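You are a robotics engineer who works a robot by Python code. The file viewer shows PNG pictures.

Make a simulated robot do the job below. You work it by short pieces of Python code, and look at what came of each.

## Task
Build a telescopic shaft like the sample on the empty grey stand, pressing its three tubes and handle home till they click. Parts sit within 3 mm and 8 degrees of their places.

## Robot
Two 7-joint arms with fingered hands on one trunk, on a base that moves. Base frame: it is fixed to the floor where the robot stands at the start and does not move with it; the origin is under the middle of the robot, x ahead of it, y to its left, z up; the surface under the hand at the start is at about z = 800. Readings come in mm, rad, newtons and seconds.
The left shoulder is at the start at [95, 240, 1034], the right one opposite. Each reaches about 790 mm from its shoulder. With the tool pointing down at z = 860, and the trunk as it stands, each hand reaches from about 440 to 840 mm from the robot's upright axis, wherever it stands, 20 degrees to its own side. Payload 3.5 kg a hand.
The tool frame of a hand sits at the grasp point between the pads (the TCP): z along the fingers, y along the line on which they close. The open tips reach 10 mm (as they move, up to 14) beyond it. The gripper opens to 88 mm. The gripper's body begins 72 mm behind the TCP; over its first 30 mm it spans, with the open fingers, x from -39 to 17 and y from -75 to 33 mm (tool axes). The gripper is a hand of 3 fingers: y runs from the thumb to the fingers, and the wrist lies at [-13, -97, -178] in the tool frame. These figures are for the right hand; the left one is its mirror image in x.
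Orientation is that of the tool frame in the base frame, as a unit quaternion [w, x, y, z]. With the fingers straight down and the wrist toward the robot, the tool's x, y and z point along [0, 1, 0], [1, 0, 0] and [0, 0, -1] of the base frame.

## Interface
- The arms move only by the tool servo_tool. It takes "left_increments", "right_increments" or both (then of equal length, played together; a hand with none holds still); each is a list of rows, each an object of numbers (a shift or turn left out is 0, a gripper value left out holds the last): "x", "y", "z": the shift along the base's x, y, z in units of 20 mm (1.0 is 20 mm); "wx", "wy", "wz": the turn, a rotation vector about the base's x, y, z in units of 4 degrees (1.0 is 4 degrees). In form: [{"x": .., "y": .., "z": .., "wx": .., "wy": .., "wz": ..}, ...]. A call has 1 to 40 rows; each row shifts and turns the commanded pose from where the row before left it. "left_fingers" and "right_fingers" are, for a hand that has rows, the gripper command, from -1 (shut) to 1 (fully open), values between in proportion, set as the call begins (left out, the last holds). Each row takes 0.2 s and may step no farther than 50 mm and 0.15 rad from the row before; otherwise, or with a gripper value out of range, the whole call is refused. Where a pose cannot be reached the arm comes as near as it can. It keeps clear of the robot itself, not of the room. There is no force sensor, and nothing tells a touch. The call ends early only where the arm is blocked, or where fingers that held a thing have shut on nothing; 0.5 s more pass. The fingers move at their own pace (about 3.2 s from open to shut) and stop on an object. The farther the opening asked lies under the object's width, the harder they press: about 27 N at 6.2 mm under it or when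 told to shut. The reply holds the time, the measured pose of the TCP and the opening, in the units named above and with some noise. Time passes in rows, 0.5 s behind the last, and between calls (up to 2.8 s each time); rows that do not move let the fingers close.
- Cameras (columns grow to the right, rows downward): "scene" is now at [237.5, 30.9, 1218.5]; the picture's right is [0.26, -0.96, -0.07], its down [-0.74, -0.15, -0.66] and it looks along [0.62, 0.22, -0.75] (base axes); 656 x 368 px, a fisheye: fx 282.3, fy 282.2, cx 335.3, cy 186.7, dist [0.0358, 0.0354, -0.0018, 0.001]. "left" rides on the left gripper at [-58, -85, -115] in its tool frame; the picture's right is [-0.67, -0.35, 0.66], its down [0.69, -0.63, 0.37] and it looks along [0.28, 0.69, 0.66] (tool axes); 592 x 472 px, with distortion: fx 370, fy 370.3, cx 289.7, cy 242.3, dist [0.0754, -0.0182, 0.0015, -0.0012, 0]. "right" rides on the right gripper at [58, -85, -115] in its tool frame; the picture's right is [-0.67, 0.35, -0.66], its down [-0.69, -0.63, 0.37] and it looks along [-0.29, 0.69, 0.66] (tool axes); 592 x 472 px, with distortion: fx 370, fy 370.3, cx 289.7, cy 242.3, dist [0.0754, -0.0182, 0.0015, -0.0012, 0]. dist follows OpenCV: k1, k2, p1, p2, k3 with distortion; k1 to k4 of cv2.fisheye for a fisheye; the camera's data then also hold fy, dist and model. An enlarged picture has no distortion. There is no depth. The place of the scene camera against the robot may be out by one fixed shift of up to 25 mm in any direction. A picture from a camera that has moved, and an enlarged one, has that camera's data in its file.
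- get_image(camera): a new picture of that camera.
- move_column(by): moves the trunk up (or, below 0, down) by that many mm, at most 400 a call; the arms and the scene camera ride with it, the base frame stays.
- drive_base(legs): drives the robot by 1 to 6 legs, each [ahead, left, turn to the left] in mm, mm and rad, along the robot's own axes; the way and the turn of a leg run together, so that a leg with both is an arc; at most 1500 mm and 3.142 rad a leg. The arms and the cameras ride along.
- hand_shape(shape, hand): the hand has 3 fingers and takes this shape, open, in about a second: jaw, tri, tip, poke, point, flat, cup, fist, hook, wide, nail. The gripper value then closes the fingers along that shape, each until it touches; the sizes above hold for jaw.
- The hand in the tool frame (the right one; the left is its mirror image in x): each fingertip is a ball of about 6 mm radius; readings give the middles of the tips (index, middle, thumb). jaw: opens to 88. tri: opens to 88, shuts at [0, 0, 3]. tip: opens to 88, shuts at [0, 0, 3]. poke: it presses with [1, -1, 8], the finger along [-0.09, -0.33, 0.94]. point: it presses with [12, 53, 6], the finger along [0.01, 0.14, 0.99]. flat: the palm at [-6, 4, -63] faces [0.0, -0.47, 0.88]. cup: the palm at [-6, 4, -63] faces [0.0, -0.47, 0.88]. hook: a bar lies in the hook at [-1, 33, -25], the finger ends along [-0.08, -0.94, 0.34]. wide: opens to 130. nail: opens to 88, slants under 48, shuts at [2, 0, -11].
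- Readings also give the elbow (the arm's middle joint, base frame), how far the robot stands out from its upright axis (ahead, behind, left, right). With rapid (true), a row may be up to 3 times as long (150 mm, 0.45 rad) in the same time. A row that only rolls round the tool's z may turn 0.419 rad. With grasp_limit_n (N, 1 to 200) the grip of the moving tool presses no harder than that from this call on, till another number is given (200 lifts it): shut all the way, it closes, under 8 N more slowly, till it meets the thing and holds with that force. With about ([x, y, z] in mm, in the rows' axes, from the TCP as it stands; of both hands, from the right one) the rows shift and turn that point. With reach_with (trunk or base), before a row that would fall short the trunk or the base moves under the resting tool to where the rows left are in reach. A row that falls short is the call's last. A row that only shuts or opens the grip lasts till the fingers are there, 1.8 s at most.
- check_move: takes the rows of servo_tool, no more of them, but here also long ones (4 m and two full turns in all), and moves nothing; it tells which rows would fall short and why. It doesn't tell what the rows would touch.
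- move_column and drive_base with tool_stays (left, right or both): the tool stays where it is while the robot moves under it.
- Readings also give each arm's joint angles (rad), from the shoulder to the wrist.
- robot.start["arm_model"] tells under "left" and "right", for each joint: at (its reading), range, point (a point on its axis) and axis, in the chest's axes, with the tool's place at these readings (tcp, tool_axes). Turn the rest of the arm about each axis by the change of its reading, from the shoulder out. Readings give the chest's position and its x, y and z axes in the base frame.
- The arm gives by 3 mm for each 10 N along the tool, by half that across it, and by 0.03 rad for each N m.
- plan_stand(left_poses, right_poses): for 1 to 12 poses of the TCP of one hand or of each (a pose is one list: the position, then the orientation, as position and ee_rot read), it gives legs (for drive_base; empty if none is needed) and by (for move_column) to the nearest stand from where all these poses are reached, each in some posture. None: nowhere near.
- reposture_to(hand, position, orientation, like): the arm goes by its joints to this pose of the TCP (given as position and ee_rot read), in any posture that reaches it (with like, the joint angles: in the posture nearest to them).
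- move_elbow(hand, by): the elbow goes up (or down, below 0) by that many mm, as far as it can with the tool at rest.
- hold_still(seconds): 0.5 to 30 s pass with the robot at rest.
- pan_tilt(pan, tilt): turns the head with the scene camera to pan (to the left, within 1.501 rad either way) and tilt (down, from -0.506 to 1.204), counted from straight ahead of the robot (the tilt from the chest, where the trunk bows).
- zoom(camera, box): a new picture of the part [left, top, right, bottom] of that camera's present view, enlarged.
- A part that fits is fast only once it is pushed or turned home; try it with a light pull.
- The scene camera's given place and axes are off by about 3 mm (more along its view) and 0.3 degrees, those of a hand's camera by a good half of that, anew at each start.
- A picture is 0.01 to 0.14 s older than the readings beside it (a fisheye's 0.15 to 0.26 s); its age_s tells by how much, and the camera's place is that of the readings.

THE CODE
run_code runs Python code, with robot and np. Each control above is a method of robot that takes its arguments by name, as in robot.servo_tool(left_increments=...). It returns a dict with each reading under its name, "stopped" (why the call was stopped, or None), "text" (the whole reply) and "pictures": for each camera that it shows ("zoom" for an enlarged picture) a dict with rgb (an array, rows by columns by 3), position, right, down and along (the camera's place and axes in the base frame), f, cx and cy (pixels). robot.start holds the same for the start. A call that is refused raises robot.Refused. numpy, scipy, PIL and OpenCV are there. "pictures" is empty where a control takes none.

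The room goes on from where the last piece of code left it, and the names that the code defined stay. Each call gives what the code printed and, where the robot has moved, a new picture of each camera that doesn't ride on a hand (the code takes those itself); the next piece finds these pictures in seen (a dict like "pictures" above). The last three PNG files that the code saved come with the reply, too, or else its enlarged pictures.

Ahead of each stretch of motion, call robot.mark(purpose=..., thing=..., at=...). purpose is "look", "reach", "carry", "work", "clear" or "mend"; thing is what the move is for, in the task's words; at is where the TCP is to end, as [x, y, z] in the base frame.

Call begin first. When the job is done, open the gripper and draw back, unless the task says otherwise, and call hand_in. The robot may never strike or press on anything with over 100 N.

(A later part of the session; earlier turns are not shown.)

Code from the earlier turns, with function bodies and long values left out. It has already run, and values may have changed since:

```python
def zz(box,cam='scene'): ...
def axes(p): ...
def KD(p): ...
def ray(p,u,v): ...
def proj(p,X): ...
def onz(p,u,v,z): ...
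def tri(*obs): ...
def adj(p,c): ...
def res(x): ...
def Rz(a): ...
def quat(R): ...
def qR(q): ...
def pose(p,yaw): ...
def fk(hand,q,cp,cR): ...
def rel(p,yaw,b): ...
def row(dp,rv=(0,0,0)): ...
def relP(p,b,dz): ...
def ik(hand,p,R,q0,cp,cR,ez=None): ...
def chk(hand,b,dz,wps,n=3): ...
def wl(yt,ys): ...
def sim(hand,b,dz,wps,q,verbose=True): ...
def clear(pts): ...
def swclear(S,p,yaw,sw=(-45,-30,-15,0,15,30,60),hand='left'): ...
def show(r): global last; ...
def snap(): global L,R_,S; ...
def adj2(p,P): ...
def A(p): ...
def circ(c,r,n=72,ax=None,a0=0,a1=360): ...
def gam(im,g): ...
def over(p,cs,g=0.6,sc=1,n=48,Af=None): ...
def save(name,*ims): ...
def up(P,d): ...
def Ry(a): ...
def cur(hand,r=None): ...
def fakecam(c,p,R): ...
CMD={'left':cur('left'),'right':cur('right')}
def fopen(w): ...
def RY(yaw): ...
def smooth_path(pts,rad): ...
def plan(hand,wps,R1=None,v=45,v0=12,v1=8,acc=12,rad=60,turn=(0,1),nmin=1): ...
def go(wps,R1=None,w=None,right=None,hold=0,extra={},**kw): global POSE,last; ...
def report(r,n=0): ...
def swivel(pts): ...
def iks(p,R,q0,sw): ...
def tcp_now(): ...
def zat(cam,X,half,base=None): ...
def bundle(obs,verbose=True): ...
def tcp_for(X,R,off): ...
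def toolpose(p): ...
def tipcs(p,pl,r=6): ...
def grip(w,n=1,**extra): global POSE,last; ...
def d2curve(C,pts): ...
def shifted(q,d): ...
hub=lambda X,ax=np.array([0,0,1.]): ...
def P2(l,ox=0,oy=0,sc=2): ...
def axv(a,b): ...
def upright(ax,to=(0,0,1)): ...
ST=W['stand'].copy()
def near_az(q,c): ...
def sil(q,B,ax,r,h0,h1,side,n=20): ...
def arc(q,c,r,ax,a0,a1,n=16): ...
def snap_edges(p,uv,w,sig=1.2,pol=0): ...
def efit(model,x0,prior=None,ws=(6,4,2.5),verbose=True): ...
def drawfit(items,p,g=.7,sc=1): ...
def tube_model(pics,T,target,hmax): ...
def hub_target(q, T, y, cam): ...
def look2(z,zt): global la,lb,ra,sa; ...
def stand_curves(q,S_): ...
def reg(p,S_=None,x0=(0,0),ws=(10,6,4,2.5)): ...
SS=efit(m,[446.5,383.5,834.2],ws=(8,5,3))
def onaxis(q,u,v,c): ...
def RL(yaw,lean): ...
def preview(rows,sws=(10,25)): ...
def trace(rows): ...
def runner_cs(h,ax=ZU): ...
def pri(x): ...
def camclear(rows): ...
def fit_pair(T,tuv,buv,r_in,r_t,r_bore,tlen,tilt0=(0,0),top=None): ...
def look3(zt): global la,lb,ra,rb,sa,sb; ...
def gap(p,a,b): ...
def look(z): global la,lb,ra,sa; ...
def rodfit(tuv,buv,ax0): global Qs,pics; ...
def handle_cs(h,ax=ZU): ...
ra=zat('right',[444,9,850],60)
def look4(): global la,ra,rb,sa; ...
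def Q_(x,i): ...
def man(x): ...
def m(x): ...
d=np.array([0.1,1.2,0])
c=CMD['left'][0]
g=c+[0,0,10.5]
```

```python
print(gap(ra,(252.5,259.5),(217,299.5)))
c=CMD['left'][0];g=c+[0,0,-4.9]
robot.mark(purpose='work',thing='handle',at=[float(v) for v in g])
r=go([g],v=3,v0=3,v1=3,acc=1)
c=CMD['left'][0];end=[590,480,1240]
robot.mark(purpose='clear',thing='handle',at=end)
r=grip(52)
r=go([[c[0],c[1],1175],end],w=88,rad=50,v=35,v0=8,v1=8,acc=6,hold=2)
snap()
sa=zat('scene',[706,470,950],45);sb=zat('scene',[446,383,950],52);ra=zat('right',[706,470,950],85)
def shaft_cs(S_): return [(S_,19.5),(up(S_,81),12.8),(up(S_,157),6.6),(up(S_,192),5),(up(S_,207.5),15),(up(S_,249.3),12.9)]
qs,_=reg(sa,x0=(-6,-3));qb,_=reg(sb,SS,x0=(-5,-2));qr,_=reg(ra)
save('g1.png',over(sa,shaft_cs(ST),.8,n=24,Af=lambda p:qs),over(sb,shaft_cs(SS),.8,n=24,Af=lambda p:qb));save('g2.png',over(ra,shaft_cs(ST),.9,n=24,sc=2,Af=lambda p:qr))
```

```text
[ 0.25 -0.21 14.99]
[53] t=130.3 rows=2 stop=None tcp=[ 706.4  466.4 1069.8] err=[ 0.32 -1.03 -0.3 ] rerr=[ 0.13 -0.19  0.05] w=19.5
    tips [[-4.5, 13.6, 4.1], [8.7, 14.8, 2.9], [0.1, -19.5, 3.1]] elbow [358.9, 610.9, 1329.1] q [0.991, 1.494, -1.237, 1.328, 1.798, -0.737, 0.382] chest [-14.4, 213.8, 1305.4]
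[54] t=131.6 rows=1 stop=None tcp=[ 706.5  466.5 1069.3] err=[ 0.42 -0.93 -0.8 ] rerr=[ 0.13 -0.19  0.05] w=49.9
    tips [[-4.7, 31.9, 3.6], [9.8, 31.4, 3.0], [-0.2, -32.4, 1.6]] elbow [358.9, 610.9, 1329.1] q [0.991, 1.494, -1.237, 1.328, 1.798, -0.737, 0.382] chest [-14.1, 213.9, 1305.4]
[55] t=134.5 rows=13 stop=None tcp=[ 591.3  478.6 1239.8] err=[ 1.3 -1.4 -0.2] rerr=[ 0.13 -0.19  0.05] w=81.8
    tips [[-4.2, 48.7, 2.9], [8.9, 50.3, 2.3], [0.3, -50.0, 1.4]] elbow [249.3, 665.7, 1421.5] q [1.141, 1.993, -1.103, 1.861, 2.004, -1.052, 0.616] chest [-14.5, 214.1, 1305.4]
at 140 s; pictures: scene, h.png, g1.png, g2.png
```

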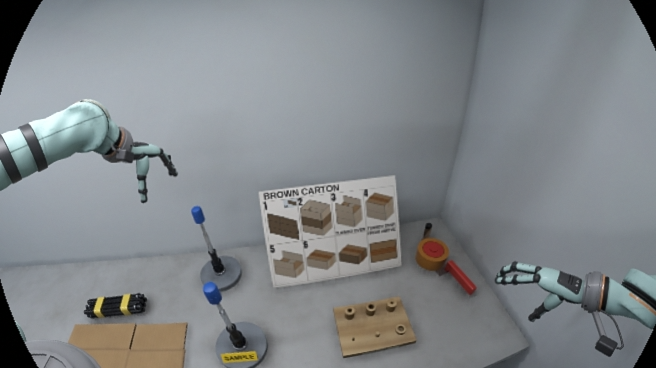

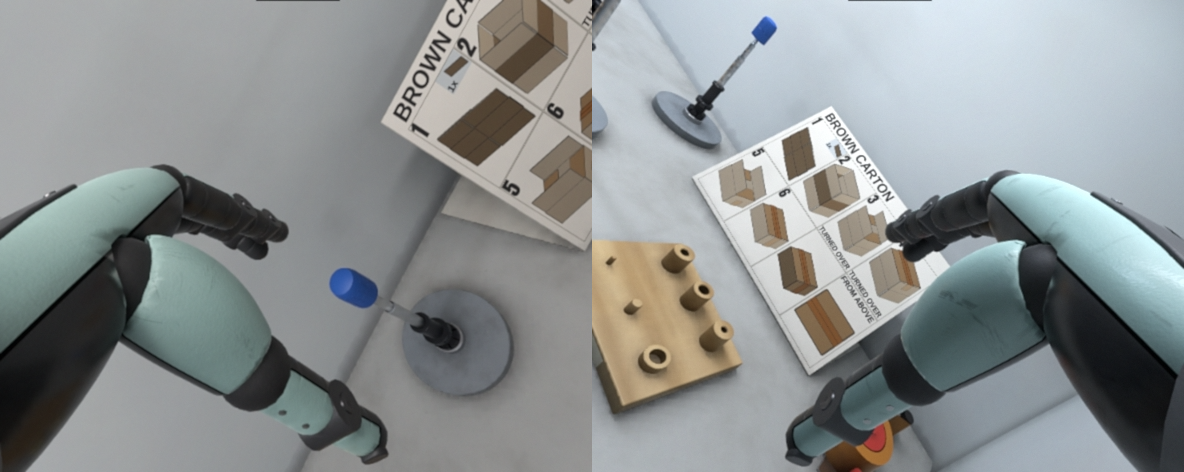

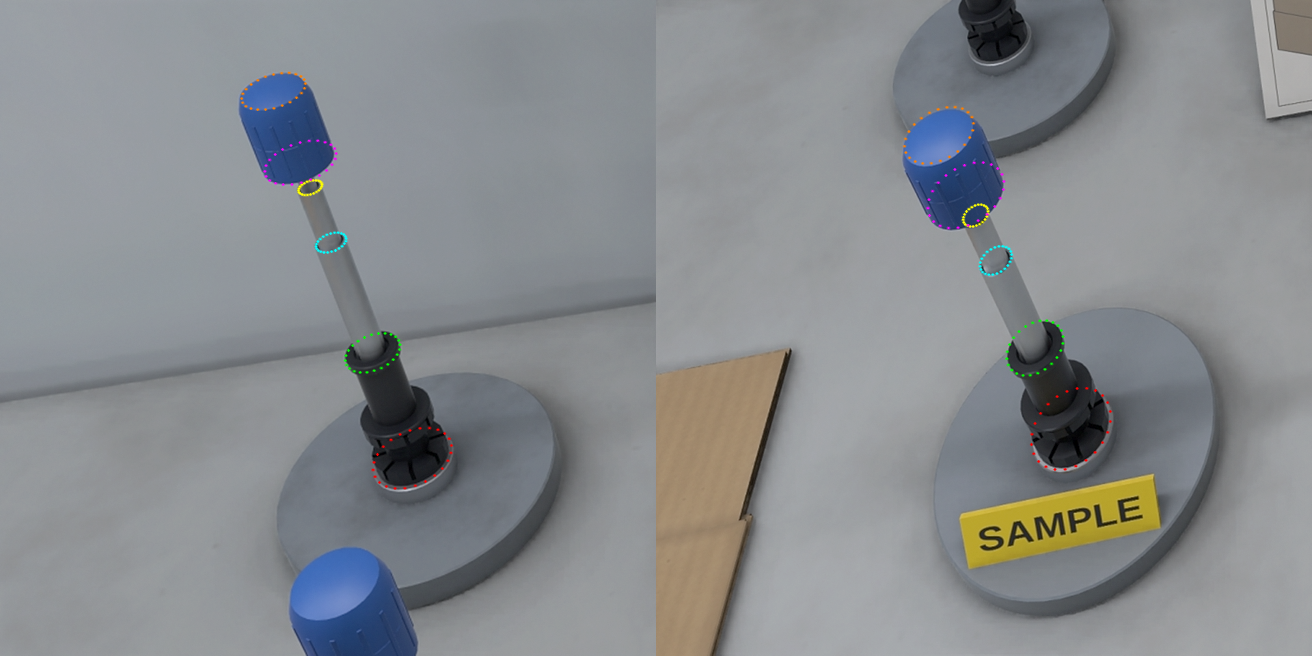

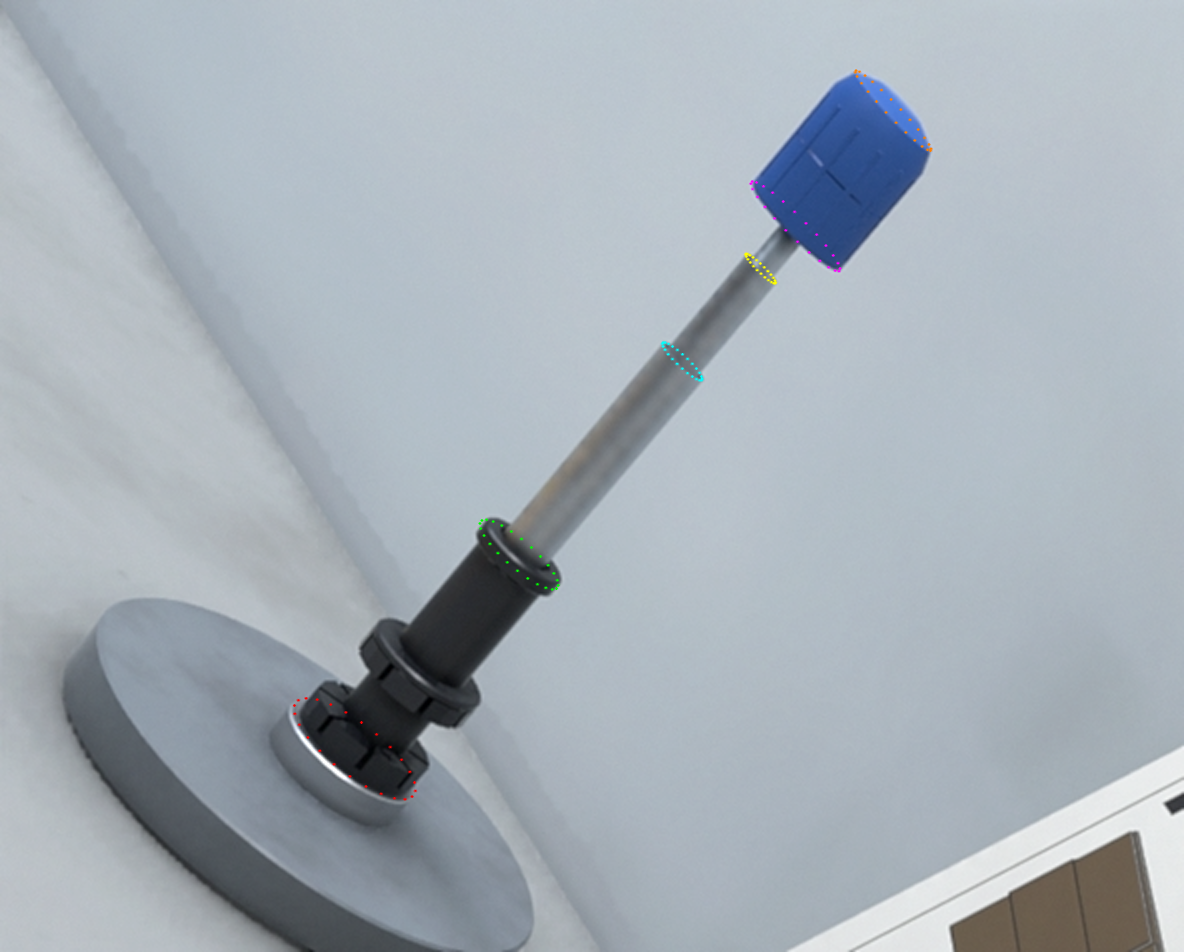

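Request:
hand_in()

```text
Handed in.
```

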